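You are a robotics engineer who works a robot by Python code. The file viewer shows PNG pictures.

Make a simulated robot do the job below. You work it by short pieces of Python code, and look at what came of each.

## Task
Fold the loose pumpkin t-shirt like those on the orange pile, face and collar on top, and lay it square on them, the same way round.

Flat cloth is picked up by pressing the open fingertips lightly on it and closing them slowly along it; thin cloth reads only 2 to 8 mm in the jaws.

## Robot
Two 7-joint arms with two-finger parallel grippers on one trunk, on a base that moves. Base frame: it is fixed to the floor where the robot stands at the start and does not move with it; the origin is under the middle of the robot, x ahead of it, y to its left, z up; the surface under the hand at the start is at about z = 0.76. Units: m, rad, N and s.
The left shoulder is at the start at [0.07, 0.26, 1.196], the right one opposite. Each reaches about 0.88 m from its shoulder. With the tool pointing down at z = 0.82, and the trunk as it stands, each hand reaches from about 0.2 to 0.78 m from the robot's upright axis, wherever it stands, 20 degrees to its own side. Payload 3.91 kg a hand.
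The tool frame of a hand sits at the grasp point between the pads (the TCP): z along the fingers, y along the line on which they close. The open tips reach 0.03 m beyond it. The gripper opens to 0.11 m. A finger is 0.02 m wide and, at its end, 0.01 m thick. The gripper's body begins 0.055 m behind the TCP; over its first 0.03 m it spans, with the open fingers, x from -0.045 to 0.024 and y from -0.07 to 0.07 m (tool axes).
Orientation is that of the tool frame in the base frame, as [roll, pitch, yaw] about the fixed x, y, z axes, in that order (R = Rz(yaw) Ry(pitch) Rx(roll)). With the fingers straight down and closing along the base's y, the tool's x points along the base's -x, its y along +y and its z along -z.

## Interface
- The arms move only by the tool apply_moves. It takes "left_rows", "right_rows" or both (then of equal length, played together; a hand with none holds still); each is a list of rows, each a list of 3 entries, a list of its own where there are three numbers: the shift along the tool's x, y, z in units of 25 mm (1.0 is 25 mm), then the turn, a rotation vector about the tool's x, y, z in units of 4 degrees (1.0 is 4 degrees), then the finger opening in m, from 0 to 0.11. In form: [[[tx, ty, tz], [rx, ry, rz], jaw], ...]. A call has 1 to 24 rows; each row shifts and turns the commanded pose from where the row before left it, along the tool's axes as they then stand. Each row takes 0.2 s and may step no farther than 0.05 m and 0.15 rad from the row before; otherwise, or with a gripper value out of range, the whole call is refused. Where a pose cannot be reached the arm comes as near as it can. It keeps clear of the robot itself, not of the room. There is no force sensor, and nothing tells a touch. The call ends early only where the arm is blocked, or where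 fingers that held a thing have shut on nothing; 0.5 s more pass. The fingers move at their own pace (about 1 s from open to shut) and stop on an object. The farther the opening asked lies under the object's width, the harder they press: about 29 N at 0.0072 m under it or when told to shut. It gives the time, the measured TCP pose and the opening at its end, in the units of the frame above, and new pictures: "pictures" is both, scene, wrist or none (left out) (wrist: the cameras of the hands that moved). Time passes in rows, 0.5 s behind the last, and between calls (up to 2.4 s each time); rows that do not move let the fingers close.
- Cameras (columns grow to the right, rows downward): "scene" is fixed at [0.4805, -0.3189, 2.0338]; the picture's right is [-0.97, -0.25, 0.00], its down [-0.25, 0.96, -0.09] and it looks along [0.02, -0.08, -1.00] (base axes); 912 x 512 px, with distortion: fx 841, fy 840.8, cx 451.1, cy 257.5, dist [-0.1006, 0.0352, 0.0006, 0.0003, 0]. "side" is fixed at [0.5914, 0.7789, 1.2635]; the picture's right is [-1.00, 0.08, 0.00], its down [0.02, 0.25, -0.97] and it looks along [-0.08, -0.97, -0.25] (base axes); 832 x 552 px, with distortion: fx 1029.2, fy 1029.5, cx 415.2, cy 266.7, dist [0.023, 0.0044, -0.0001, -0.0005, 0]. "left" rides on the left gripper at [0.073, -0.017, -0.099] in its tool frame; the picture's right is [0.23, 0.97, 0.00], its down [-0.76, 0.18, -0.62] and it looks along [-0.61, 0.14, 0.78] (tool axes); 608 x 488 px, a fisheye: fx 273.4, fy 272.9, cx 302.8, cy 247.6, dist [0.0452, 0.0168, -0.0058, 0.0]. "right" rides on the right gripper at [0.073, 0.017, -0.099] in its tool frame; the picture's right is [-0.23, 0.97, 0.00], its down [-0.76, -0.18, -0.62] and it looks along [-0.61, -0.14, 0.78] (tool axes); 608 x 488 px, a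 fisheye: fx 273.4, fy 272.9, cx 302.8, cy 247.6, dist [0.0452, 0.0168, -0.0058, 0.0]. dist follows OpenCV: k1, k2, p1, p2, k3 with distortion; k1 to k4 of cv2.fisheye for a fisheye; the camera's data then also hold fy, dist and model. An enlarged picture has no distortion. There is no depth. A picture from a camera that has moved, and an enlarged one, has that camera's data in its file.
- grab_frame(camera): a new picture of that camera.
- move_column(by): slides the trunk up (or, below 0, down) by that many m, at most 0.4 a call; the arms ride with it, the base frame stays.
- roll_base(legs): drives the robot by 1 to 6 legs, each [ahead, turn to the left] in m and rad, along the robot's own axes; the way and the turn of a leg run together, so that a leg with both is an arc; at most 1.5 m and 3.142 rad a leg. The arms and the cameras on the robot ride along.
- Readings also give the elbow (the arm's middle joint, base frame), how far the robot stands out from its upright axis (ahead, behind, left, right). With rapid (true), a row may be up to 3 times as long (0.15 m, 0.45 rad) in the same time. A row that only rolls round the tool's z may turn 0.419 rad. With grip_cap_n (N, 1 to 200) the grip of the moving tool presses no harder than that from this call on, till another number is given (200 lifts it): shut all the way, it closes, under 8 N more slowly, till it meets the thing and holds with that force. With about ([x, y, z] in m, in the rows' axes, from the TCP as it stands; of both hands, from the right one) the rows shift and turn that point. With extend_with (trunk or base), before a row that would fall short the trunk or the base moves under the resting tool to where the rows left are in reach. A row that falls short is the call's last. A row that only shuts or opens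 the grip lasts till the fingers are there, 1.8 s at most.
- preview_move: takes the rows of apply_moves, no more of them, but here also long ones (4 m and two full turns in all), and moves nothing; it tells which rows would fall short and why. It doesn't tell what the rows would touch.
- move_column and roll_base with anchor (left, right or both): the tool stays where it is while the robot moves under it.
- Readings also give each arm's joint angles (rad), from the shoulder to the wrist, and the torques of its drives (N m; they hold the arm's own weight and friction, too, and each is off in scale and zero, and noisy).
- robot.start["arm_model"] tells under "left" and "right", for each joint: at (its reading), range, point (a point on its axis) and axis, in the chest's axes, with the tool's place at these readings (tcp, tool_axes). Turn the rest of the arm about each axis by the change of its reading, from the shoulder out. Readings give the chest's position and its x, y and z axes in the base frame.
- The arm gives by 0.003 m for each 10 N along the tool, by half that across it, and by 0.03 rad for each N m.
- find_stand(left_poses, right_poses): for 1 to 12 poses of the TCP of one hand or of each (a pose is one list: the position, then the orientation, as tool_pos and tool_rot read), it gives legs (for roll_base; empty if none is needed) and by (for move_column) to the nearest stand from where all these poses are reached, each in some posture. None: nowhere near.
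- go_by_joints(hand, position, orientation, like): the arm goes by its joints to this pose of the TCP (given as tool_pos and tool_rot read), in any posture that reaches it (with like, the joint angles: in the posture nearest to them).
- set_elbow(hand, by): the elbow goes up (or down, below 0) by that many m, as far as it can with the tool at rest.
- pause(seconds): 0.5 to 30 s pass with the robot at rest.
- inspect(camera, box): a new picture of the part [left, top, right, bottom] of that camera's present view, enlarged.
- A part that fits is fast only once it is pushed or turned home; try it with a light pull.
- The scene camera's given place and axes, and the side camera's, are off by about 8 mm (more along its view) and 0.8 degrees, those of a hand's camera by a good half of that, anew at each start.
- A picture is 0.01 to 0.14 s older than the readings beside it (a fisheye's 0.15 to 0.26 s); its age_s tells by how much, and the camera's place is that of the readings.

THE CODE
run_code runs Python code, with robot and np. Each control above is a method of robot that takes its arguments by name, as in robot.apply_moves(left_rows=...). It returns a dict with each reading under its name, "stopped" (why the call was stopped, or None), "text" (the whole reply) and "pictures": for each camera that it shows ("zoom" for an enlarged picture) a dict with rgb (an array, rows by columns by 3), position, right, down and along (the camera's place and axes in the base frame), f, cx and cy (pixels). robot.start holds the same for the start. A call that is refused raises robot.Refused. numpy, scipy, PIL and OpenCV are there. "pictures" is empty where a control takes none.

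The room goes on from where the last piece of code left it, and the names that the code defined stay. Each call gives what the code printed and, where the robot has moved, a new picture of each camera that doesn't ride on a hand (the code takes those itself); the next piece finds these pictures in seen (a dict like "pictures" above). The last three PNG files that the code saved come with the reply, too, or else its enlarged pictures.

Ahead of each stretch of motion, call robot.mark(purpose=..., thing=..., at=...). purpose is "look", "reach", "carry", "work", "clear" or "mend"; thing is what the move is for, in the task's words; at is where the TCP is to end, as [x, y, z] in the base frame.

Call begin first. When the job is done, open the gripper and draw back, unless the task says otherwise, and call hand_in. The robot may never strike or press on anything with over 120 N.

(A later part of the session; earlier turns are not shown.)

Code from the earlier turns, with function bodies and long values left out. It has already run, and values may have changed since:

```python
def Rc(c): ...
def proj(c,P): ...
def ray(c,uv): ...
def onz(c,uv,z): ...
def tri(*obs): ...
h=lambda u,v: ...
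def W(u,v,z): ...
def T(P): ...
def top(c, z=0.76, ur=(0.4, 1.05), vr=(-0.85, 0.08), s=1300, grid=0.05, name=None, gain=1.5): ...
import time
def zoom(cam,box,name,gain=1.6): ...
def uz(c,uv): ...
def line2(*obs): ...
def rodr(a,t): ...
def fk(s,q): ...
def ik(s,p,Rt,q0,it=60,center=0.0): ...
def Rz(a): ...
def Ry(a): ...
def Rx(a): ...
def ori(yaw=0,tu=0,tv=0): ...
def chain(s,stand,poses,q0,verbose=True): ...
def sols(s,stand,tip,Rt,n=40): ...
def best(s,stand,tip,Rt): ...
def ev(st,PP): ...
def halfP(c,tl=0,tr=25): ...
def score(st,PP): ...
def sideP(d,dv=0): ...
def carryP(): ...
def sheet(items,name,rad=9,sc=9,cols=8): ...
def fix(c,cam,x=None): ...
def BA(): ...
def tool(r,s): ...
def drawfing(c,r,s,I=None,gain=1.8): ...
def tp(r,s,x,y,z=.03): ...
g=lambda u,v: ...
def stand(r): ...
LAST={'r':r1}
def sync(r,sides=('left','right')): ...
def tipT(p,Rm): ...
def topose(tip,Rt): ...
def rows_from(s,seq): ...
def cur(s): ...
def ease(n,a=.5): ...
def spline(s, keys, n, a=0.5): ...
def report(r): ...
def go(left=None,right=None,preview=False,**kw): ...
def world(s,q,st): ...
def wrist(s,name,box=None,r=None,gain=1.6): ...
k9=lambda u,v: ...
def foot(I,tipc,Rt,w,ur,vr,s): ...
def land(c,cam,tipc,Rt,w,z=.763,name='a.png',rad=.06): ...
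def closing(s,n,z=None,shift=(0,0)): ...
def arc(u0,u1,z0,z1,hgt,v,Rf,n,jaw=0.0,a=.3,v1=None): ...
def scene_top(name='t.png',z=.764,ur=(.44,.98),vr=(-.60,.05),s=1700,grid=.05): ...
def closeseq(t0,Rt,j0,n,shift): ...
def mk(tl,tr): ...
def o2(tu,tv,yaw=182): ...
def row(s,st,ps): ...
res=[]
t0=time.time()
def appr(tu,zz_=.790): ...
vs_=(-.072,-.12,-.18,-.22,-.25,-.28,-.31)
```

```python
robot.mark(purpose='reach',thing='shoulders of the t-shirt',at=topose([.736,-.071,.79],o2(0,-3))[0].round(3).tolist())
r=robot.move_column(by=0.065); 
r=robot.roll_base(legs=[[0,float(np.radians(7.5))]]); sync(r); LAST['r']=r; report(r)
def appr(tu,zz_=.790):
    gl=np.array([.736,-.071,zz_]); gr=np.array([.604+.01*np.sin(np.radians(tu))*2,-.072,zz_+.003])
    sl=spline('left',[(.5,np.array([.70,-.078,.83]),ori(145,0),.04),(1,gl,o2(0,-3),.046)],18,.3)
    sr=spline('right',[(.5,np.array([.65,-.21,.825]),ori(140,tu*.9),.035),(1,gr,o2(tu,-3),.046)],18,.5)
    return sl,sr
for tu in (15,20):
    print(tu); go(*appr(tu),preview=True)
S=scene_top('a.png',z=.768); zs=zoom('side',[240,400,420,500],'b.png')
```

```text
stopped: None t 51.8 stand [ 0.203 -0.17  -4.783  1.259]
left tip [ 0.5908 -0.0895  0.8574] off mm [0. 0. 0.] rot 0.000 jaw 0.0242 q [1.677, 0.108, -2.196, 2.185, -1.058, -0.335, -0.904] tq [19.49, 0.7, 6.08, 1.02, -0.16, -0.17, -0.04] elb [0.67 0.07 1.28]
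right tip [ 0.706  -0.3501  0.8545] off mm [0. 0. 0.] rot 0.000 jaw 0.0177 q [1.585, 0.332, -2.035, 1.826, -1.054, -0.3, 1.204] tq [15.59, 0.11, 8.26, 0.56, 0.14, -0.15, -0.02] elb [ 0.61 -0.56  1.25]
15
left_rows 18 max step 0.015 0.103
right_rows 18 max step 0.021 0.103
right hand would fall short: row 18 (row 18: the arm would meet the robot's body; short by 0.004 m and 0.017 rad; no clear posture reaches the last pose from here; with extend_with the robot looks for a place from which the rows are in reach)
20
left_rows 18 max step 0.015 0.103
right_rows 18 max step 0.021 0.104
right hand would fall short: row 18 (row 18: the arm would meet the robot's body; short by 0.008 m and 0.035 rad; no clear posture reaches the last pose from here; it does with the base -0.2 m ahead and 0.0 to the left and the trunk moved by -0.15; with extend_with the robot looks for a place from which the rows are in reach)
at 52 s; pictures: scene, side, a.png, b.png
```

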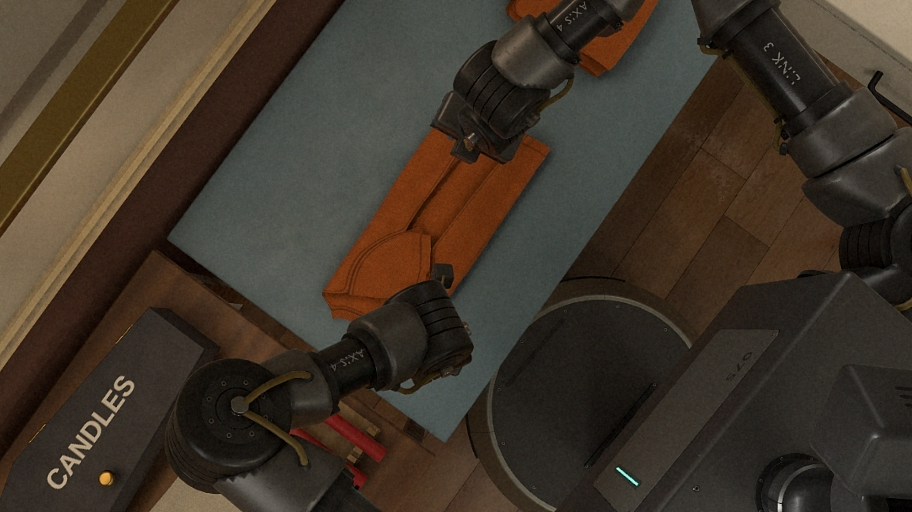

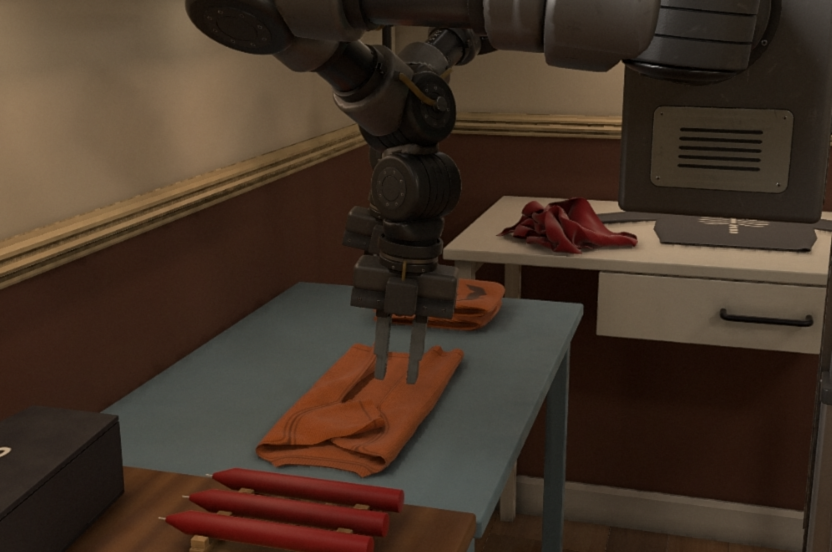

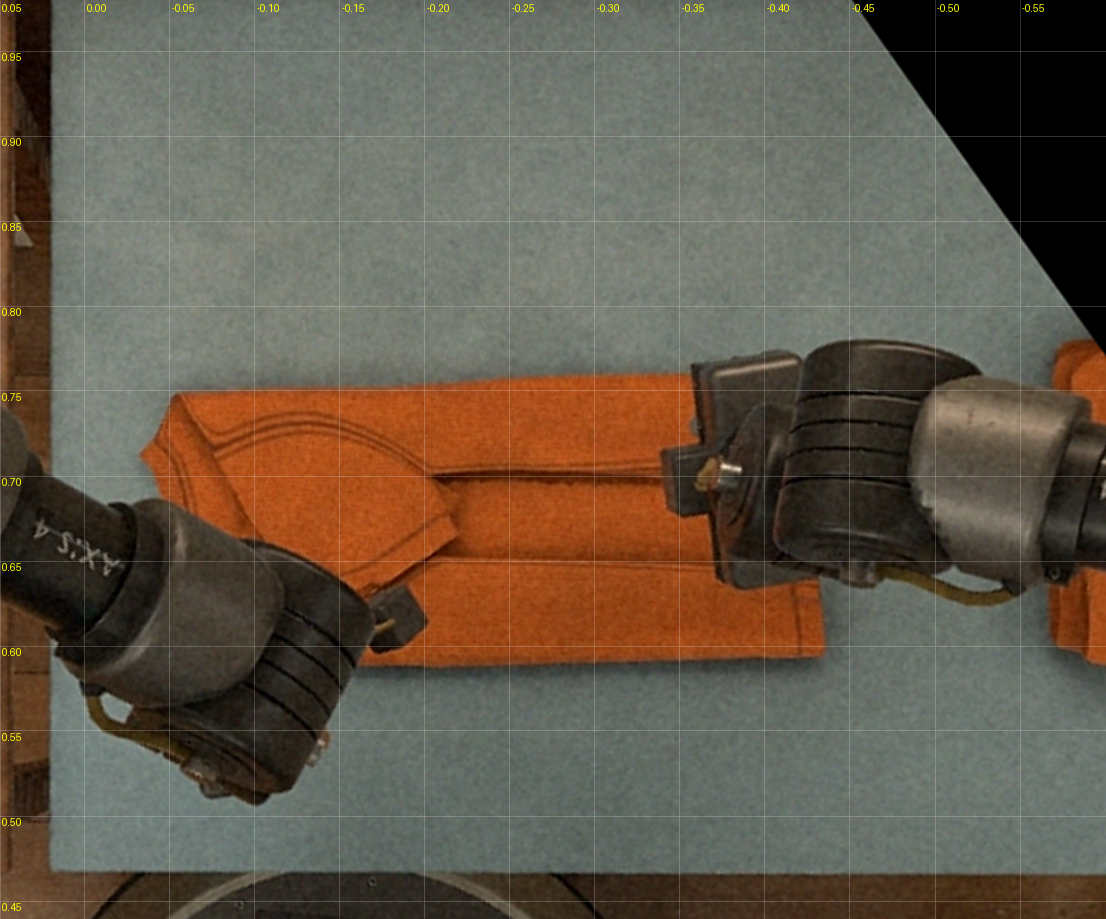

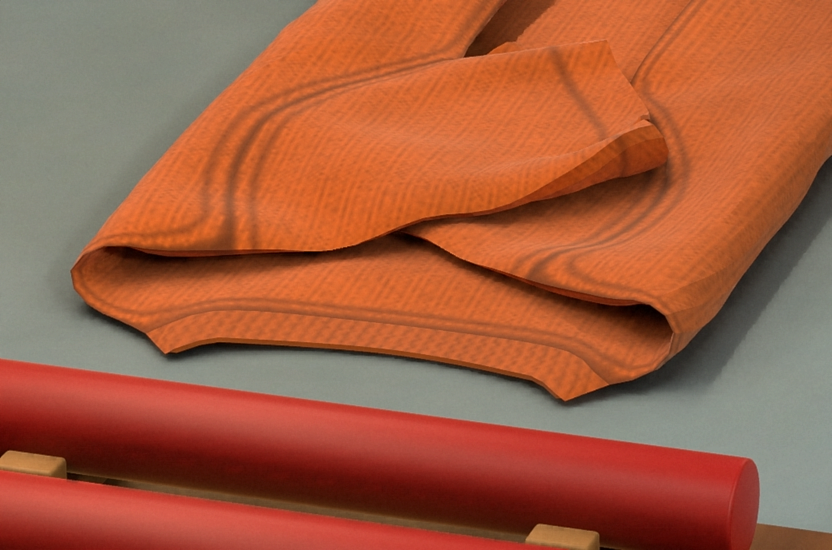

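```python
def pvq(left=None,right=None):
    a={}
    for s,seq in (('left',left),('right',right)):
        if seq is not None: a[s+'_rows'],_=rows_from(s,seq)
    return robot.preview_move(**a)['text']
for tu,tv,yaw,v in [(15,-3,182,-.072),(10,-3,182,-.072),(5,-3,182,-.072),(15,0,182,-.072),(10,0,182,-.072),(10,0,182,-.078),(15,0,182,-.080),(15,4,182,-.075),(25,0,182,-.075),(30,0,182,-.075)]:
    gr=np.array([.608,v,.762]); gl=np.array([.735,-.074,.762])
    sl=spline('left',[(.45,np.array([.70,-.078,.83]),ori(145,0),.04),(.85,gl+[0,0,.028],o2(0,-3),.046),(1,gl,o2(0,-3),.046)],20,.0)
    sr=spline('right',[(.45,np.array([.65,-.21,.815]),ori(140,tu*.9),.035),(.85,gr+[0,-.006,.022],o2(tu,tv,yaw),.046),(1,gr,o2(tu,tv,yaw),.046)],20,.0)
    print(tu,tv,yaw,v,pvq(sl,sr)[:150], best('right',stand(LAST['r']),gr,o2(tu,tv,yaw))[1].round(2))
```

```text
15 -3 182 -0.072 right hand would fall short: row 18 (row 18: the arm would meet the robot's body; short by 0.007 m and 0.0 rad; no clear posture reaches the last pose [ 1.07 -0.37 -1.76  1.22 -1.44 -0.7  -0.08]
10 -3 182 -0.072 right hand would fall short: row 19, 20 (row 19: the arm would meet the robot's body; short by 0.008 m and 0.0 rad; no clear posture reaches the last  [ 1.08 -0.37 -1.72  1.16 -1.44 -0.61 -0.15]
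5 -3 182 -0.072 right hand would fall short: row 19, 20 (row 19: the arm would meet the robot's body; short by 0.008 m and 0.0 rad; no clear posture reaches the last  [ 1.08 -0.37 -1.69  1.1  -1.44 -0.53 -0.22]
15 0 182 -0.072 every row is in reach [ 1.15 -0.36 -1.86  1.3  -1.33 -0.61 -0.01]
10 0 182 -0.072 every row is in reach [ 1.17 -0.36 -1.86  1.25 -1.31 -0.49 -0.07]
10 0 182 -0.078 every row is in reach [ 1.18 -0.35 -1.87  1.28 -1.3  -0.48 -0.05]
15 0 182 -0.08 every row is in reach [ 1.16 -0.35 -1.88  1.33 -1.32 -0.6   0.01]
15 4 182 -0.075 every row is in reach [ 1.12 -0.29 -1.82  1.38 -1.29 -0.66 -0.04]
25 0 182 -0.075 every row is in reach [ 0.44 -0.17 -1.13  1.51 -0.77 -1.64 -1.34]
30 0 182 -0.075 right hand would fall short: row 16, 17 (row 16: the arm would meet the robot's body; short by 0.006 m and 0.035 rad; the last pose is in reach with t [ 0.51 -0.14 -1.28  1.52 -0.78 -1.61 -1.18]
at 52 s; pictures: scene, side
```

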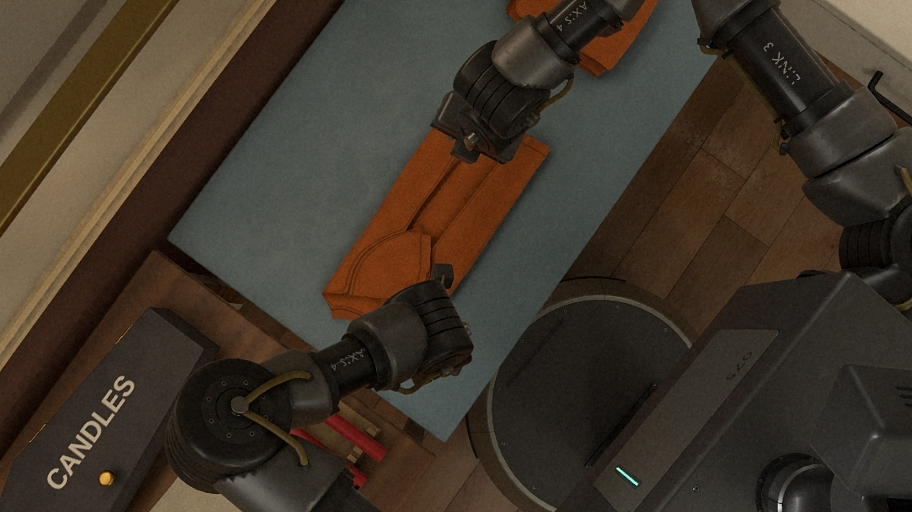

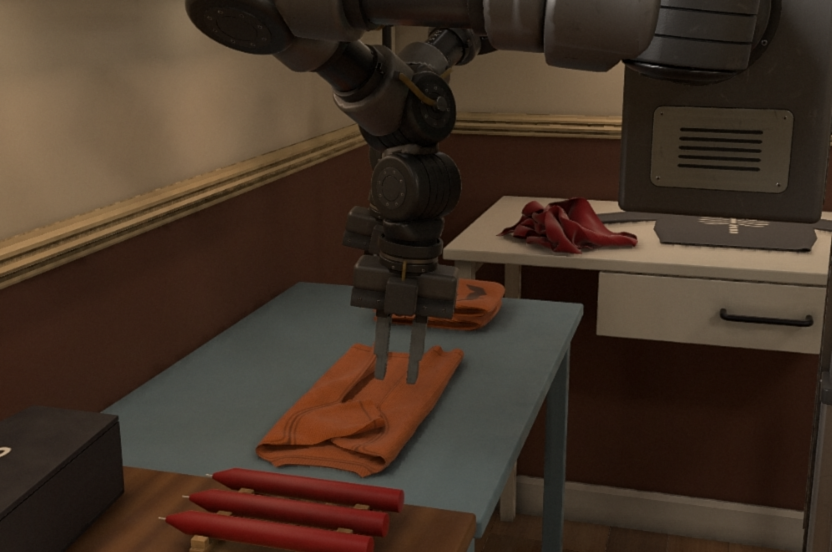

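```python
RL=o2(0,-.7); RR=o2(12,-.7)
gl=np.array([.738,-.088,.795]); gr=np.array([.603,-.087,.796])
sl=spline('left',[(.5,np.array([.70,-.088,.832]),ori(145,0),.04),(1,gl,RL,.044)],17,.3)
sr=spline('right',[(.5,np.array([.65,-.215,.828]),ori(140,10),.035),(1,gr,RR,.044)],17,.5)
print(pvq(sl+[(gl-[0,0,.033],RL,.044)],sr+[(gr-[0,0,.033],RR,.044)]))
pv=go(sl,sr,preview=True)
if 'every row' in pv['text']:
    robot.mark(purpose='reach',thing='shoulders of the t-shirt',at=topose(gl,RL)[0].round(3).tolist())
    r=go(sl,sr)
    wl=wrist('left','x.png',box=[150,70,460,300]); wr=wrist('right','x.png',box=[150,70,460,300])
    land(wl,'left',gl,RL,.044,z=.772,rad=.07); land(wr,'right',gr,RR,.044,name='b.png',z=.772,rad=.07); zs=zoom('side',[230,370,425,500],'c.png')
```

```text
every row is in reach
left_rows 17 max step 0.015 0.108
right_rows 17 max step 0.021 0.107
every row is in reach
stopped: None t 55.7 stand [ 0.203 -0.169 -4.783  1.26 ]
left tip [ 0.738  -0.0875  0.7945] off mm [-0.   0.5 -0.5] rot 0.002 jaw 0.0424 q [1.473, 0.218, -2.063, 1.466, -1.038, -0.04, -0.19] tq [23.58, 0.55, 7.44, 0.15, 0.13, -0.18, -0.11] elb [0.67 0.11 1.21]
right tip [ 0.6031 -0.0861  0.7955] off mm [ 0.1  0.9 -0.5] rot 0.003 jaw 0.0434 q [1.407, -0.41, -2.068, 1.466, -1.185, -0.311, 0.208] tq [12.76, -1.6, 7.8, 0.71, -0.03, -0.21, 0.06] elb [ 0.59 -0.29  1.19]
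at 56 s; pictures: scene, side, a.png, b.png, c.png
```

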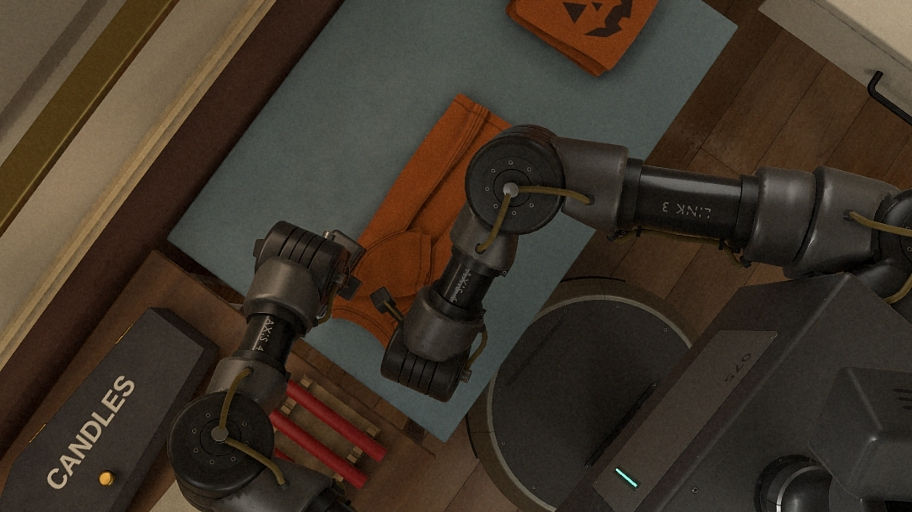

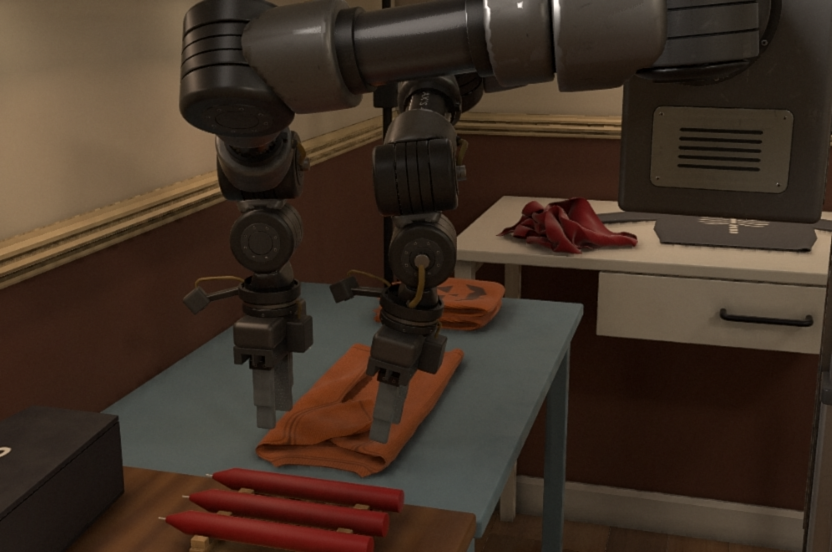

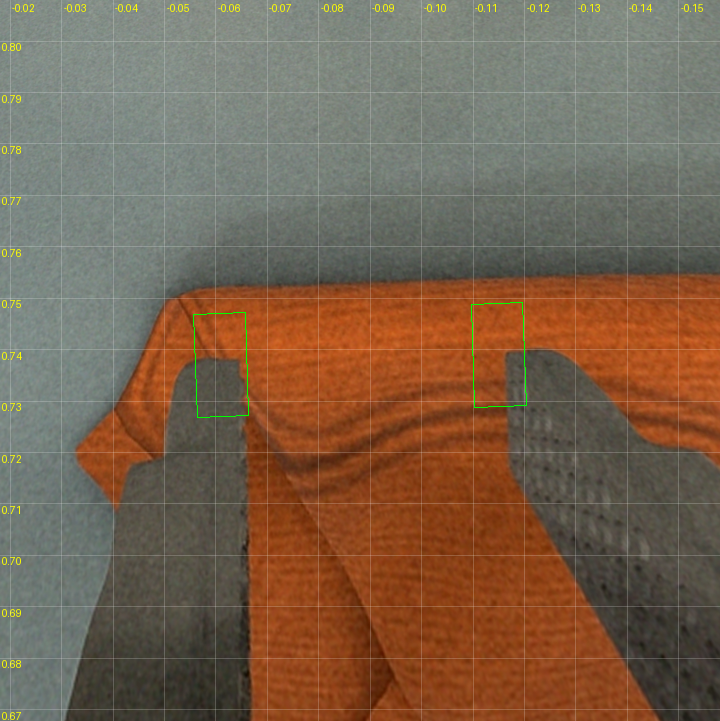

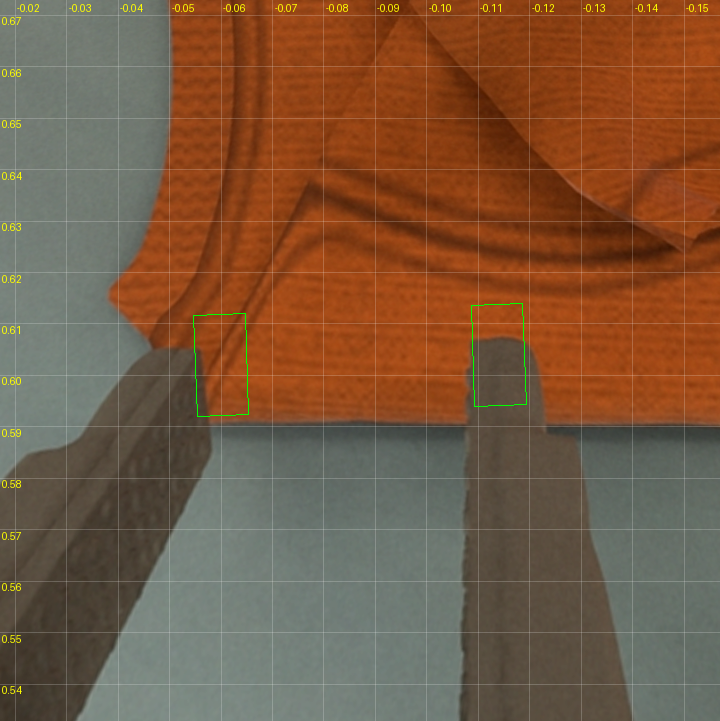

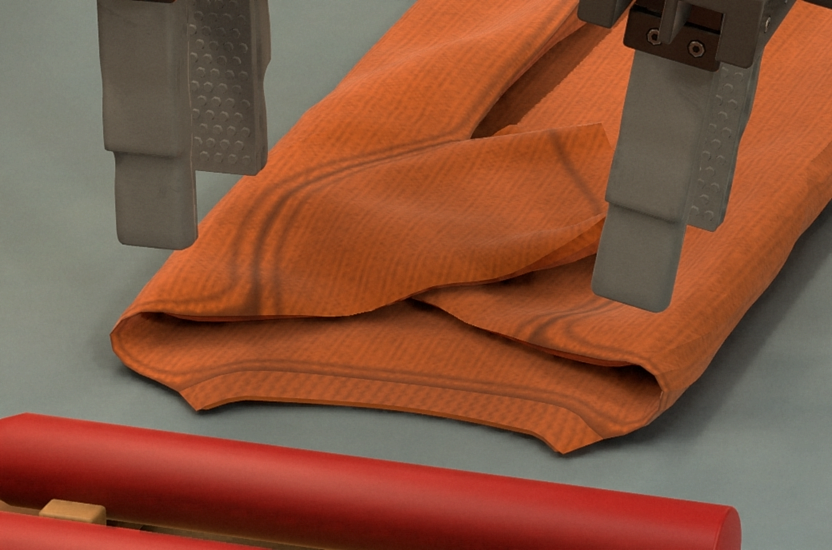

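```python
gl=np.array([.740,-.088,.7615]); gr=np.array([.604,-.0875,.7635])
sl=spline('left',[(1,gl,RL,.044)],6); sr=spline('right',[(1,gr,RR,.044)],6)
print(pvq(sl,sr))
robot.mark(purpose='work',thing='pinch the shoulders of the t-shirt',at=topose(gl,RL)[0].round(3).tolist())
r=go(sl,sr)
wl=wrist('left','a.png'); wr=wrist('right','b.png'); zs=zoom('side',[230,380,425,500],'c.png')
```

```text
every row is in reach
stopped: None t 57.4 stand [ 0.201 -0.17  -4.783  1.26 ]
left tip [ 0.7401 -0.0873  0.7646] off mm [0.1 0.7 3.1] rot 0.004 jaw 0.0424 q [1.415, 0.199, -2.086, 1.382, -0.995, -0.052, -0.241] tq [20.44, 0.26, 5.76, -0.11, 0.2, -0.19, -0.1] elb [0.67 0.1  1.19]
right tip [ 0.6036 -0.0865  0.7665] off mm [-0.4  1.   3. ] rot 0.004 jaw 0.0434 q [1.292, -0.387, -2.042, 1.377, -1.201, -0.396, 0.105] tq [10.95, -2.54, 6.36, 1.19, 0.04, 0.08, 0.08] elb [ 0.59 -0.29  1.15]
at 58 s; pictures: scene, side, a.png, b.png, c.png
```

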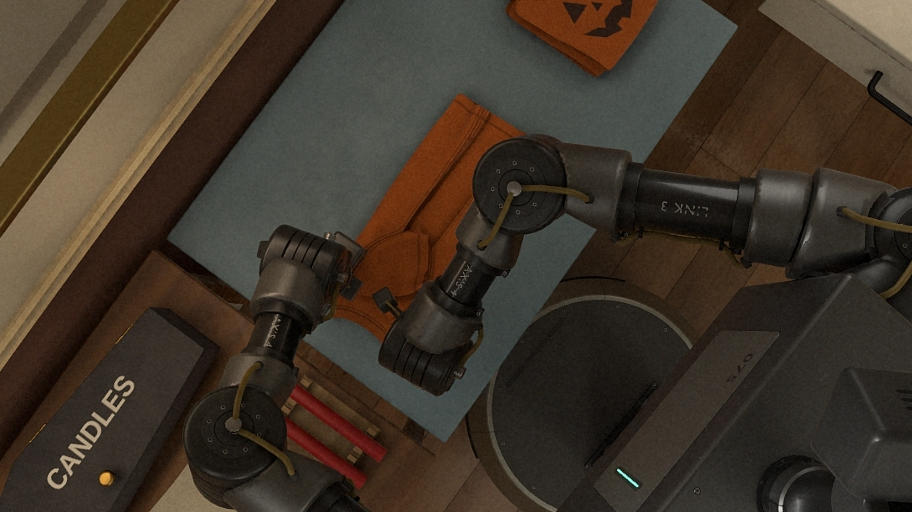

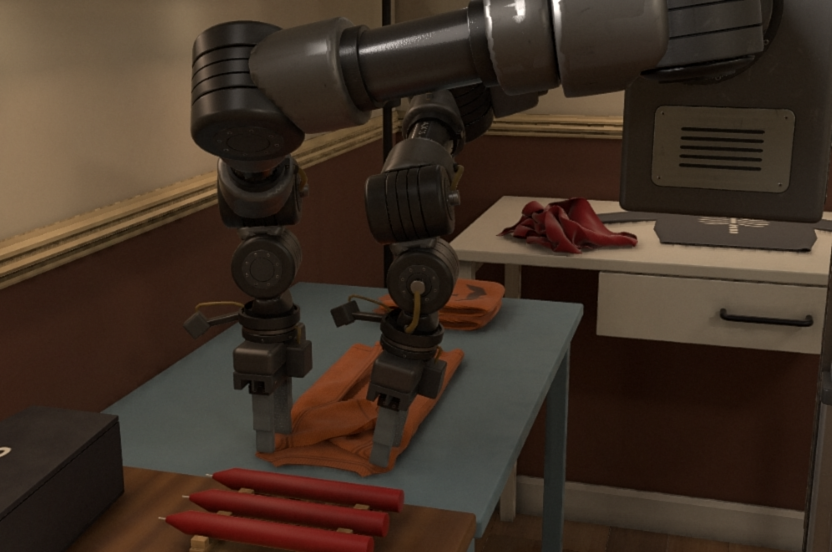

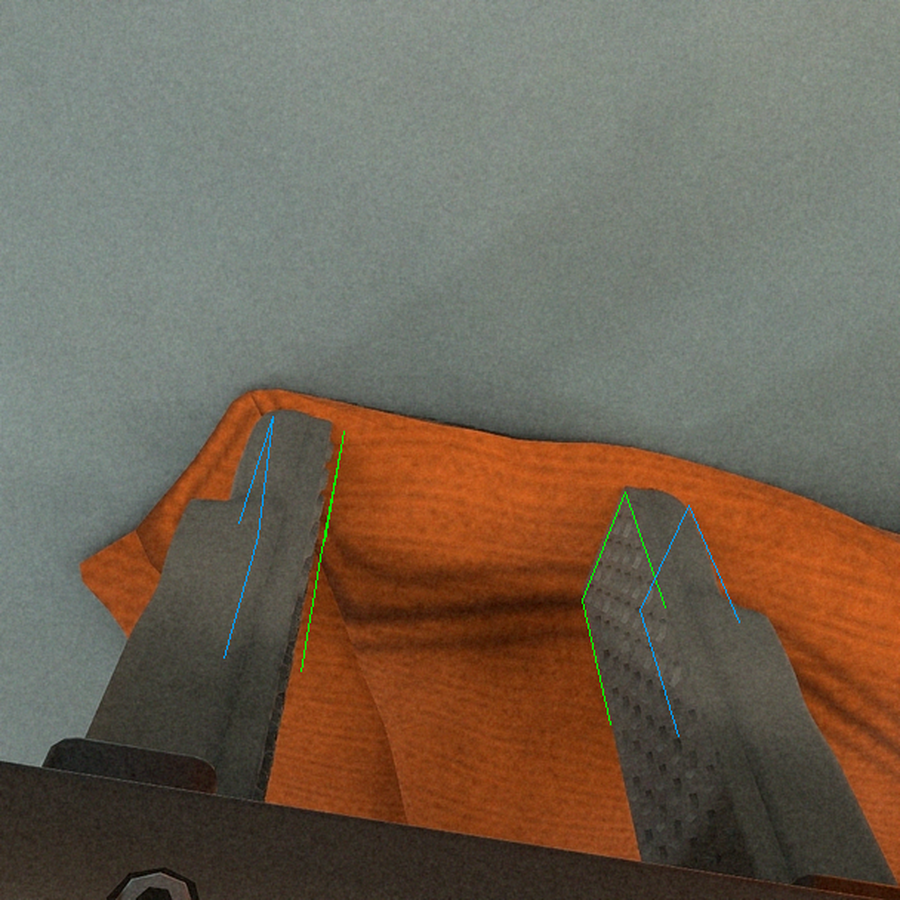

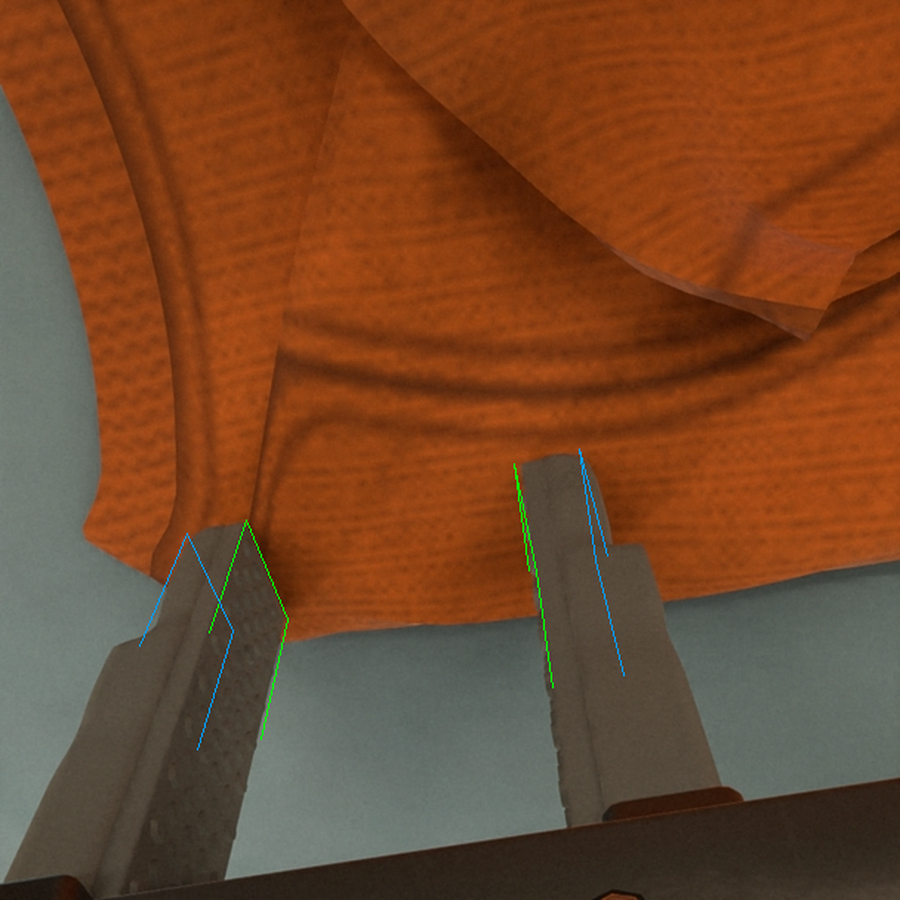

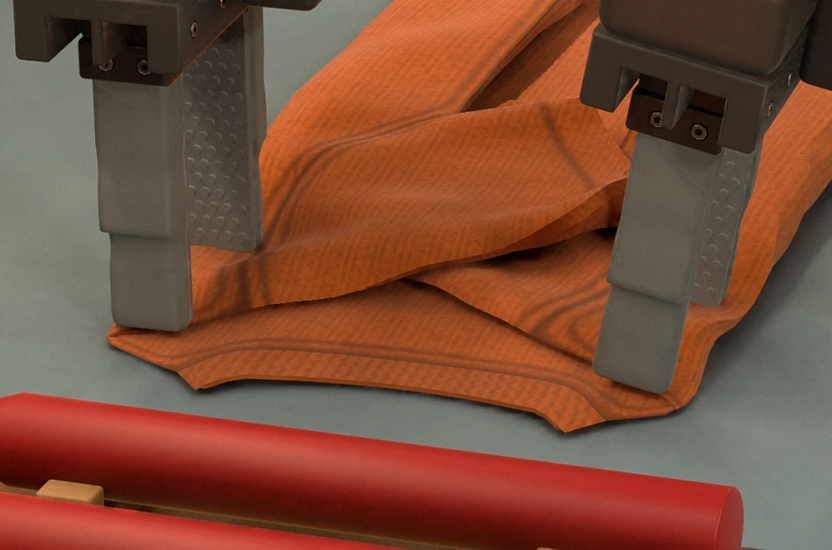

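```python
r=go(closing('left',11),closing('right',11))
wl=wrist('left','a.png'); wr=wrist('right','b.png'); zs=zoom('side',[230,380,425,500],'c.png')
```

```text
stopped: None t 67.8 stand [ 0.202 -0.169 -4.783  1.26 ]
left tip [ 0.74   -0.0879  0.7647] off mm [0.  0.1 3.2] rot 0.003 jaw 0.0039 q [1.415, 0.195, -2.086, 1.382, -0.997, -0.052, -0.241] tq [19.6, 0.49, 5.21, 0.11, -0.19, 0.02, -0.1] elb [0.67 0.1  1.19]
right tip [ 0.6039 -0.0861  0.7662] off mm [-0.1  1.4  2.7] rot 0.003 jaw 0.006 q [1.29, -0.391, -2.042, 1.37, -1.204, -0.391, 0.101] tq [10.17, -2.98, 5.99, 0.84, 0.19, 0.14, 0.0] elb [ 0.59 -0.29  1.15]
at 69 s; pictures: scene, side, a.png, b.png, c.png
```

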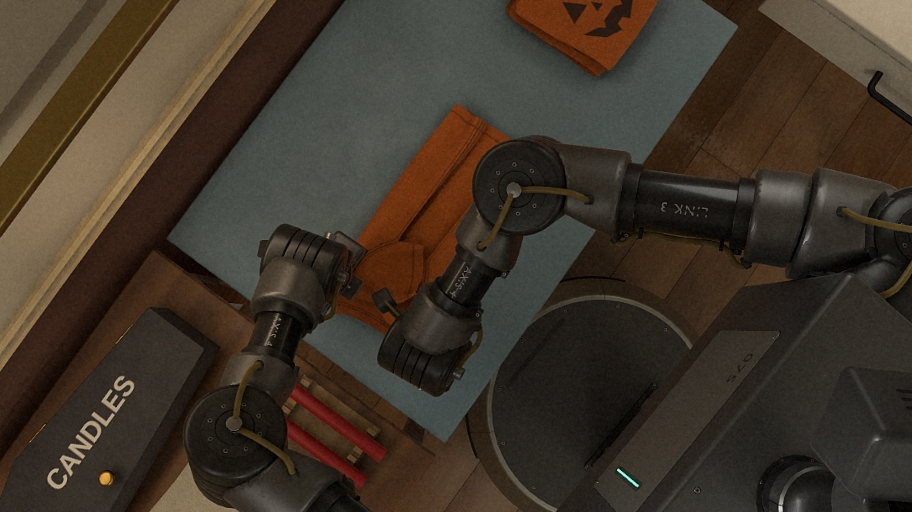

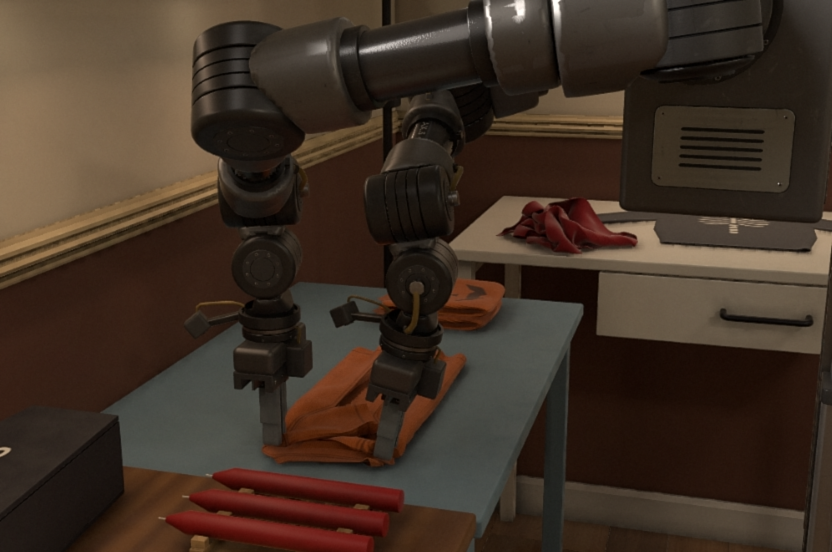

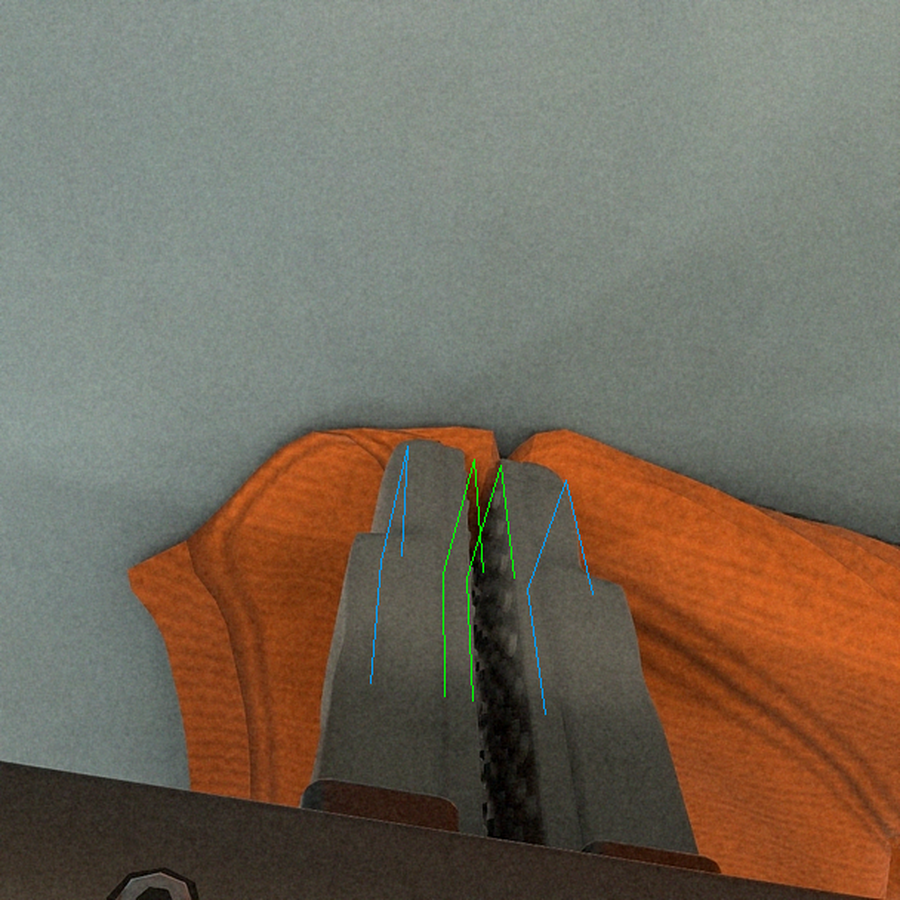

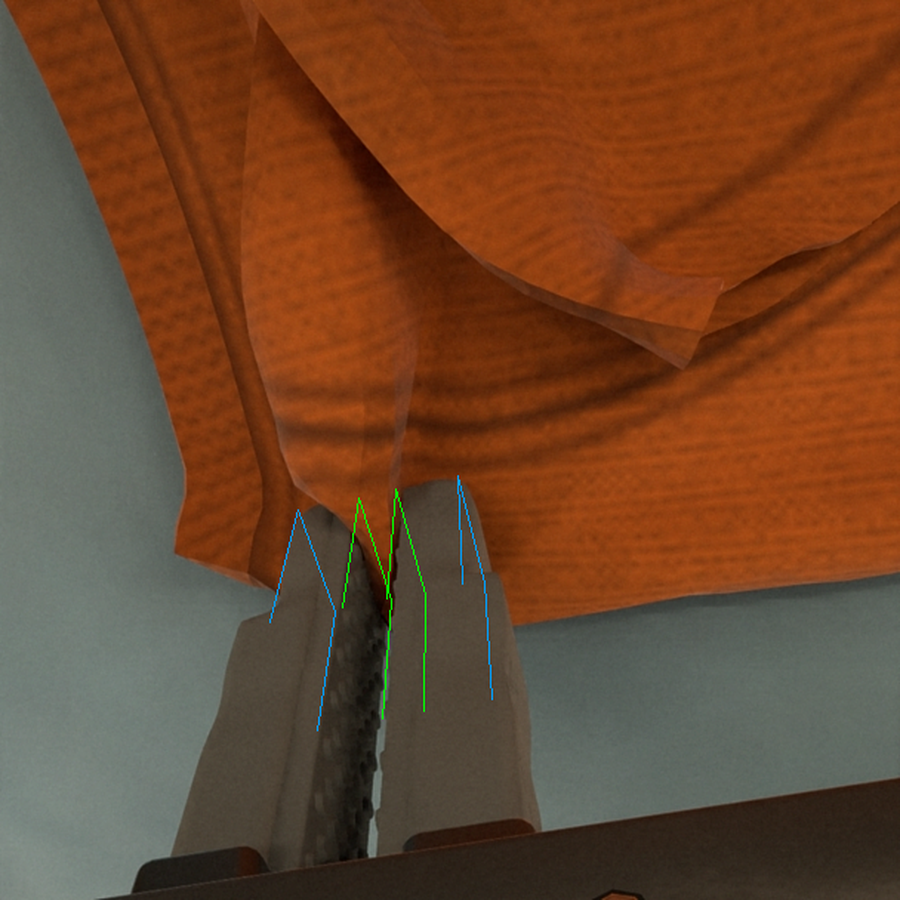

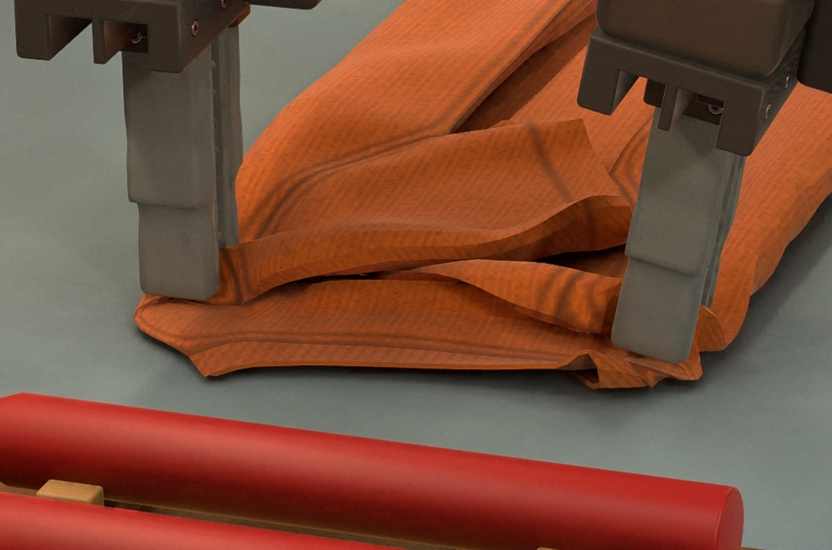

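```python
S=scene_top('a.png',z=.766)
cs=fix(seen['side'],'side'); print(T(onz(cs,(357,349),.768)),T(onz(cs,(465,355),.768)))
def part1(vl,vr,tl):
    sl=spline('left',[(.22,np.array([.740,-.105,.793]),o2(0,1),0),(.55,np.array([.742,-.172,.826]),o2(0,tl*.6),0),(1,np.array([.745,vl,.826]),o2(0,tl),0)],20,.4)
    sr=spline('right',[(.22,np.array([.605,-.107,.794]),o2(12,4),0),(.55,np.array([.607,-.177,.827]),o2(12,12),0),(1,np.array([.610,vr,.827]),o2(12,24),0)],20,.4)
    return sl,sr
for vl,vr,tl in [(-.265,-.275,8),(-.275,-.285,5),(-.285,-.295,5)]: print(vl,pvq(*part1(vl,vr,tl)))
for hd in (-28,-32,-36,-40):
    st=(.203,-.169,hd,1.26); print(st)
    print('  L',row('left',st,[((.745,-.27,.826),o2(0,6))]+[((.747,-.342,.79),o2(0,tv)) for tv in (20,28,35)]+[((.748,-.42,.785),o2(0,tv)) for tv in (0,10)]))
    print('  R',row('right',st,[((.61,-.28,.827),o2(12,24))]+[((.612,-.358,.79),o2(12,tv)) for tv in (20,28,40)]+[((.612,-.39,.765),o2(12,tv)) for tv in (0,)]))
```

```text
[ 0.75167044 -0.41388764  0.768     ] [ 0.59263658 -0.43191345  0.768     ]
-0.265 left hand would fall short: row 20 (row 20: joint 2 at its end (1 is at the shoulder); short by 0.005 m and 0.0 rad; the last pose is in reach with the trunk moved by -0.05 m; with extend_with the robot looks for a place from which the rows are in reach)
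-0.275 every row is in reach
-0.285 left hand would fall short: row 20 (row 20: joint 2 at its end (1 is at the shoulder); short by 0.008 m and 0.0 rad; the last pose is in reach with the trunk moved by -0.05 m; with extend_with the robot looks for a place from which the rows are in reach)
(0.203, -0.169, -28, 1.26)
  L  0.26/5  0.04/3  0.00/2  0.00/2  0.24/2  0.00/2
  R  0.51/5  0.52/5  0.59/5  0.70/5  0.34/5
(0.203, -0.169, -32, 1.26)
  L  0.27/5  0.11/5 -0.17/3  0.00/6  0.28/5  0.10/2
  R  0.44/2  0.51/5  0.58/5  0.68/2  0.33/5
(0.203, -0.169, -36, 1.26)
  L  0.26/5  0.13/5  0.03/3 -0.26/3  0.29/5  0.20/5
  R  0.36/2  0.47/2  0.53/2  0.58/2  0.32/5
(0.203, -0.169, -40, 1.26)
  L  0.26/5  0.16/5  0.07/5 -0.14/3  0.31/5  0.20/5
  R  0.28/2  0.38/2  0.44/2  0.48/2  0.26/2
at 69 s; pictures: scene, side, a.png
```

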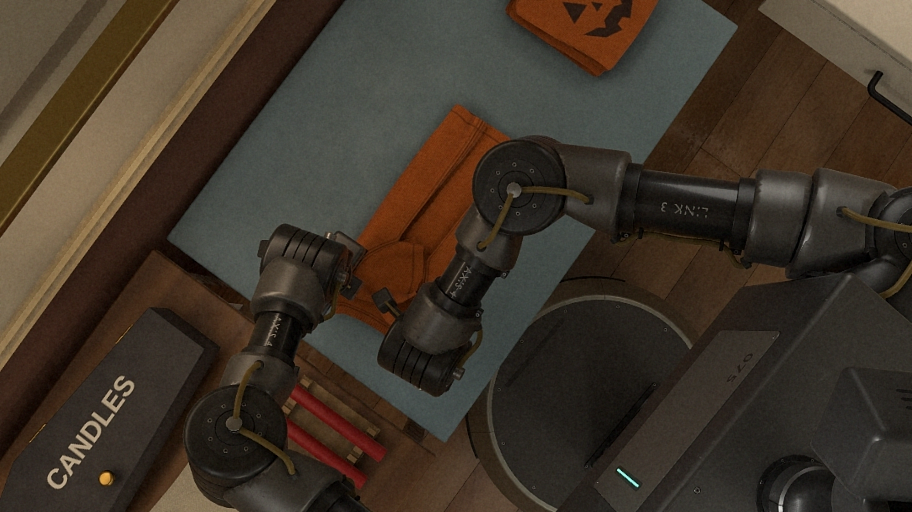

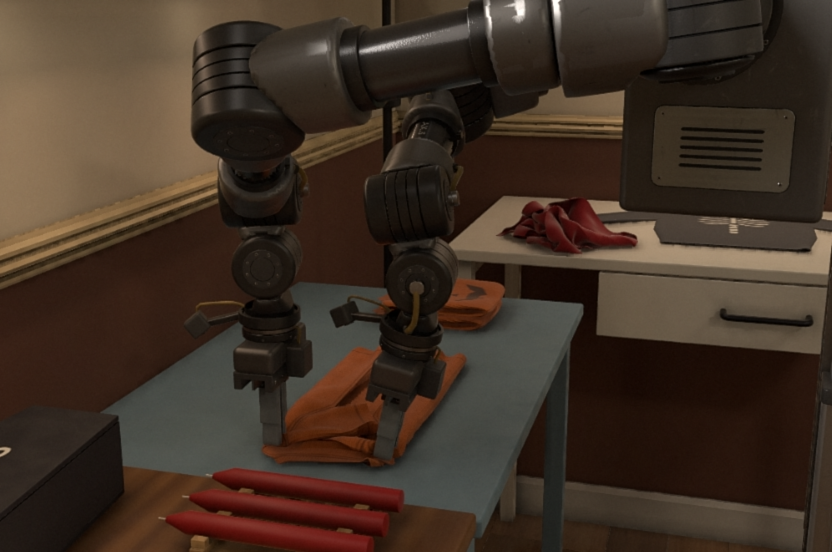

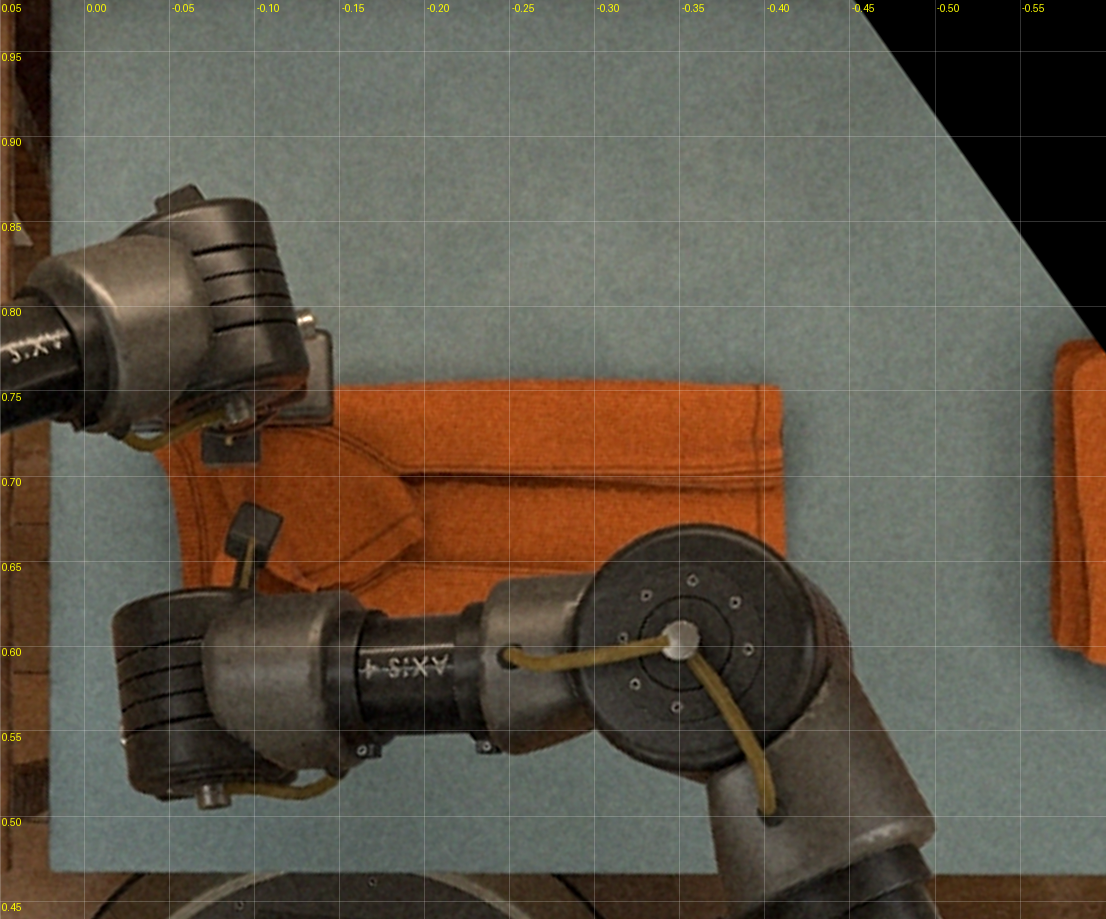

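```python
sl=spline('left',[(.25,np.array([.740,-.104,.792]),o2(0,1),0),(.62,np.array([.740,-.168,.824]),o2(0,4),0),(1,np.array([.741,-.245,.828]),o2(0,7),0)],18,.4)
sr=spline('right',[(.25,np.array([.604,-.106,.793]),o2(12,4),0),(.62,np.array([.604,-.173,.825]),o2(12,13),0),(1,np.array([.604,-.253,.829]),o2(12,25),0)],18,.4)
t=pvq(sl,sr); print(t, row('right',(.203,-.169,-40,1.26),[sr[-1][:2]]))
if 'every row' in t:
    robot.mark(purpose='work',thing='fold the collar end of the t-shirt over to the hem',at=topose([.741,-.342,.79],o2(0,22))[0].round(3).tolist())
    r=go(sl,sr)
    wl=wrist('left','a.png',box=[110,60,500,330]); wr=wrist('right','b.png',box=[110,20,500,330]); zs=zoom('side',[250,330,480,480],'c.png')
```

```text
every row is in reach  0.25/2
stopped: None t 72.8 stand [ 0.203 -0.17  -4.783  1.259]
left tip [ 0.7406 -0.2449  0.8281] off mm [-0.4  0.1  0.1] rot 0.007 jaw 0.0036 q [1.477, -0.318, -2.087, 0.878, -1.246, 0.206, -0.202] tq [23.15, 0.15, 5.68, -1.6, -0.07, -0.32, -0.04] elb [ 0.63 -0.09  1.21]
right tip [ 0.6038 -0.2526  0.8295] off mm [-0.2  0.4  0.5] rot 0.006 jaw 0.0049 q [1.311, 0.469, -1.916, 2.091, -0.742, -0.552, -0.3] tq [13.42, 0.33, 7.93, 2.9, 0.57, -0.01, 0.08] elb [ 0.57 -0.61  1.16]
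at 75 s; pictures: scene, side, a.png, b.png, c.png
```

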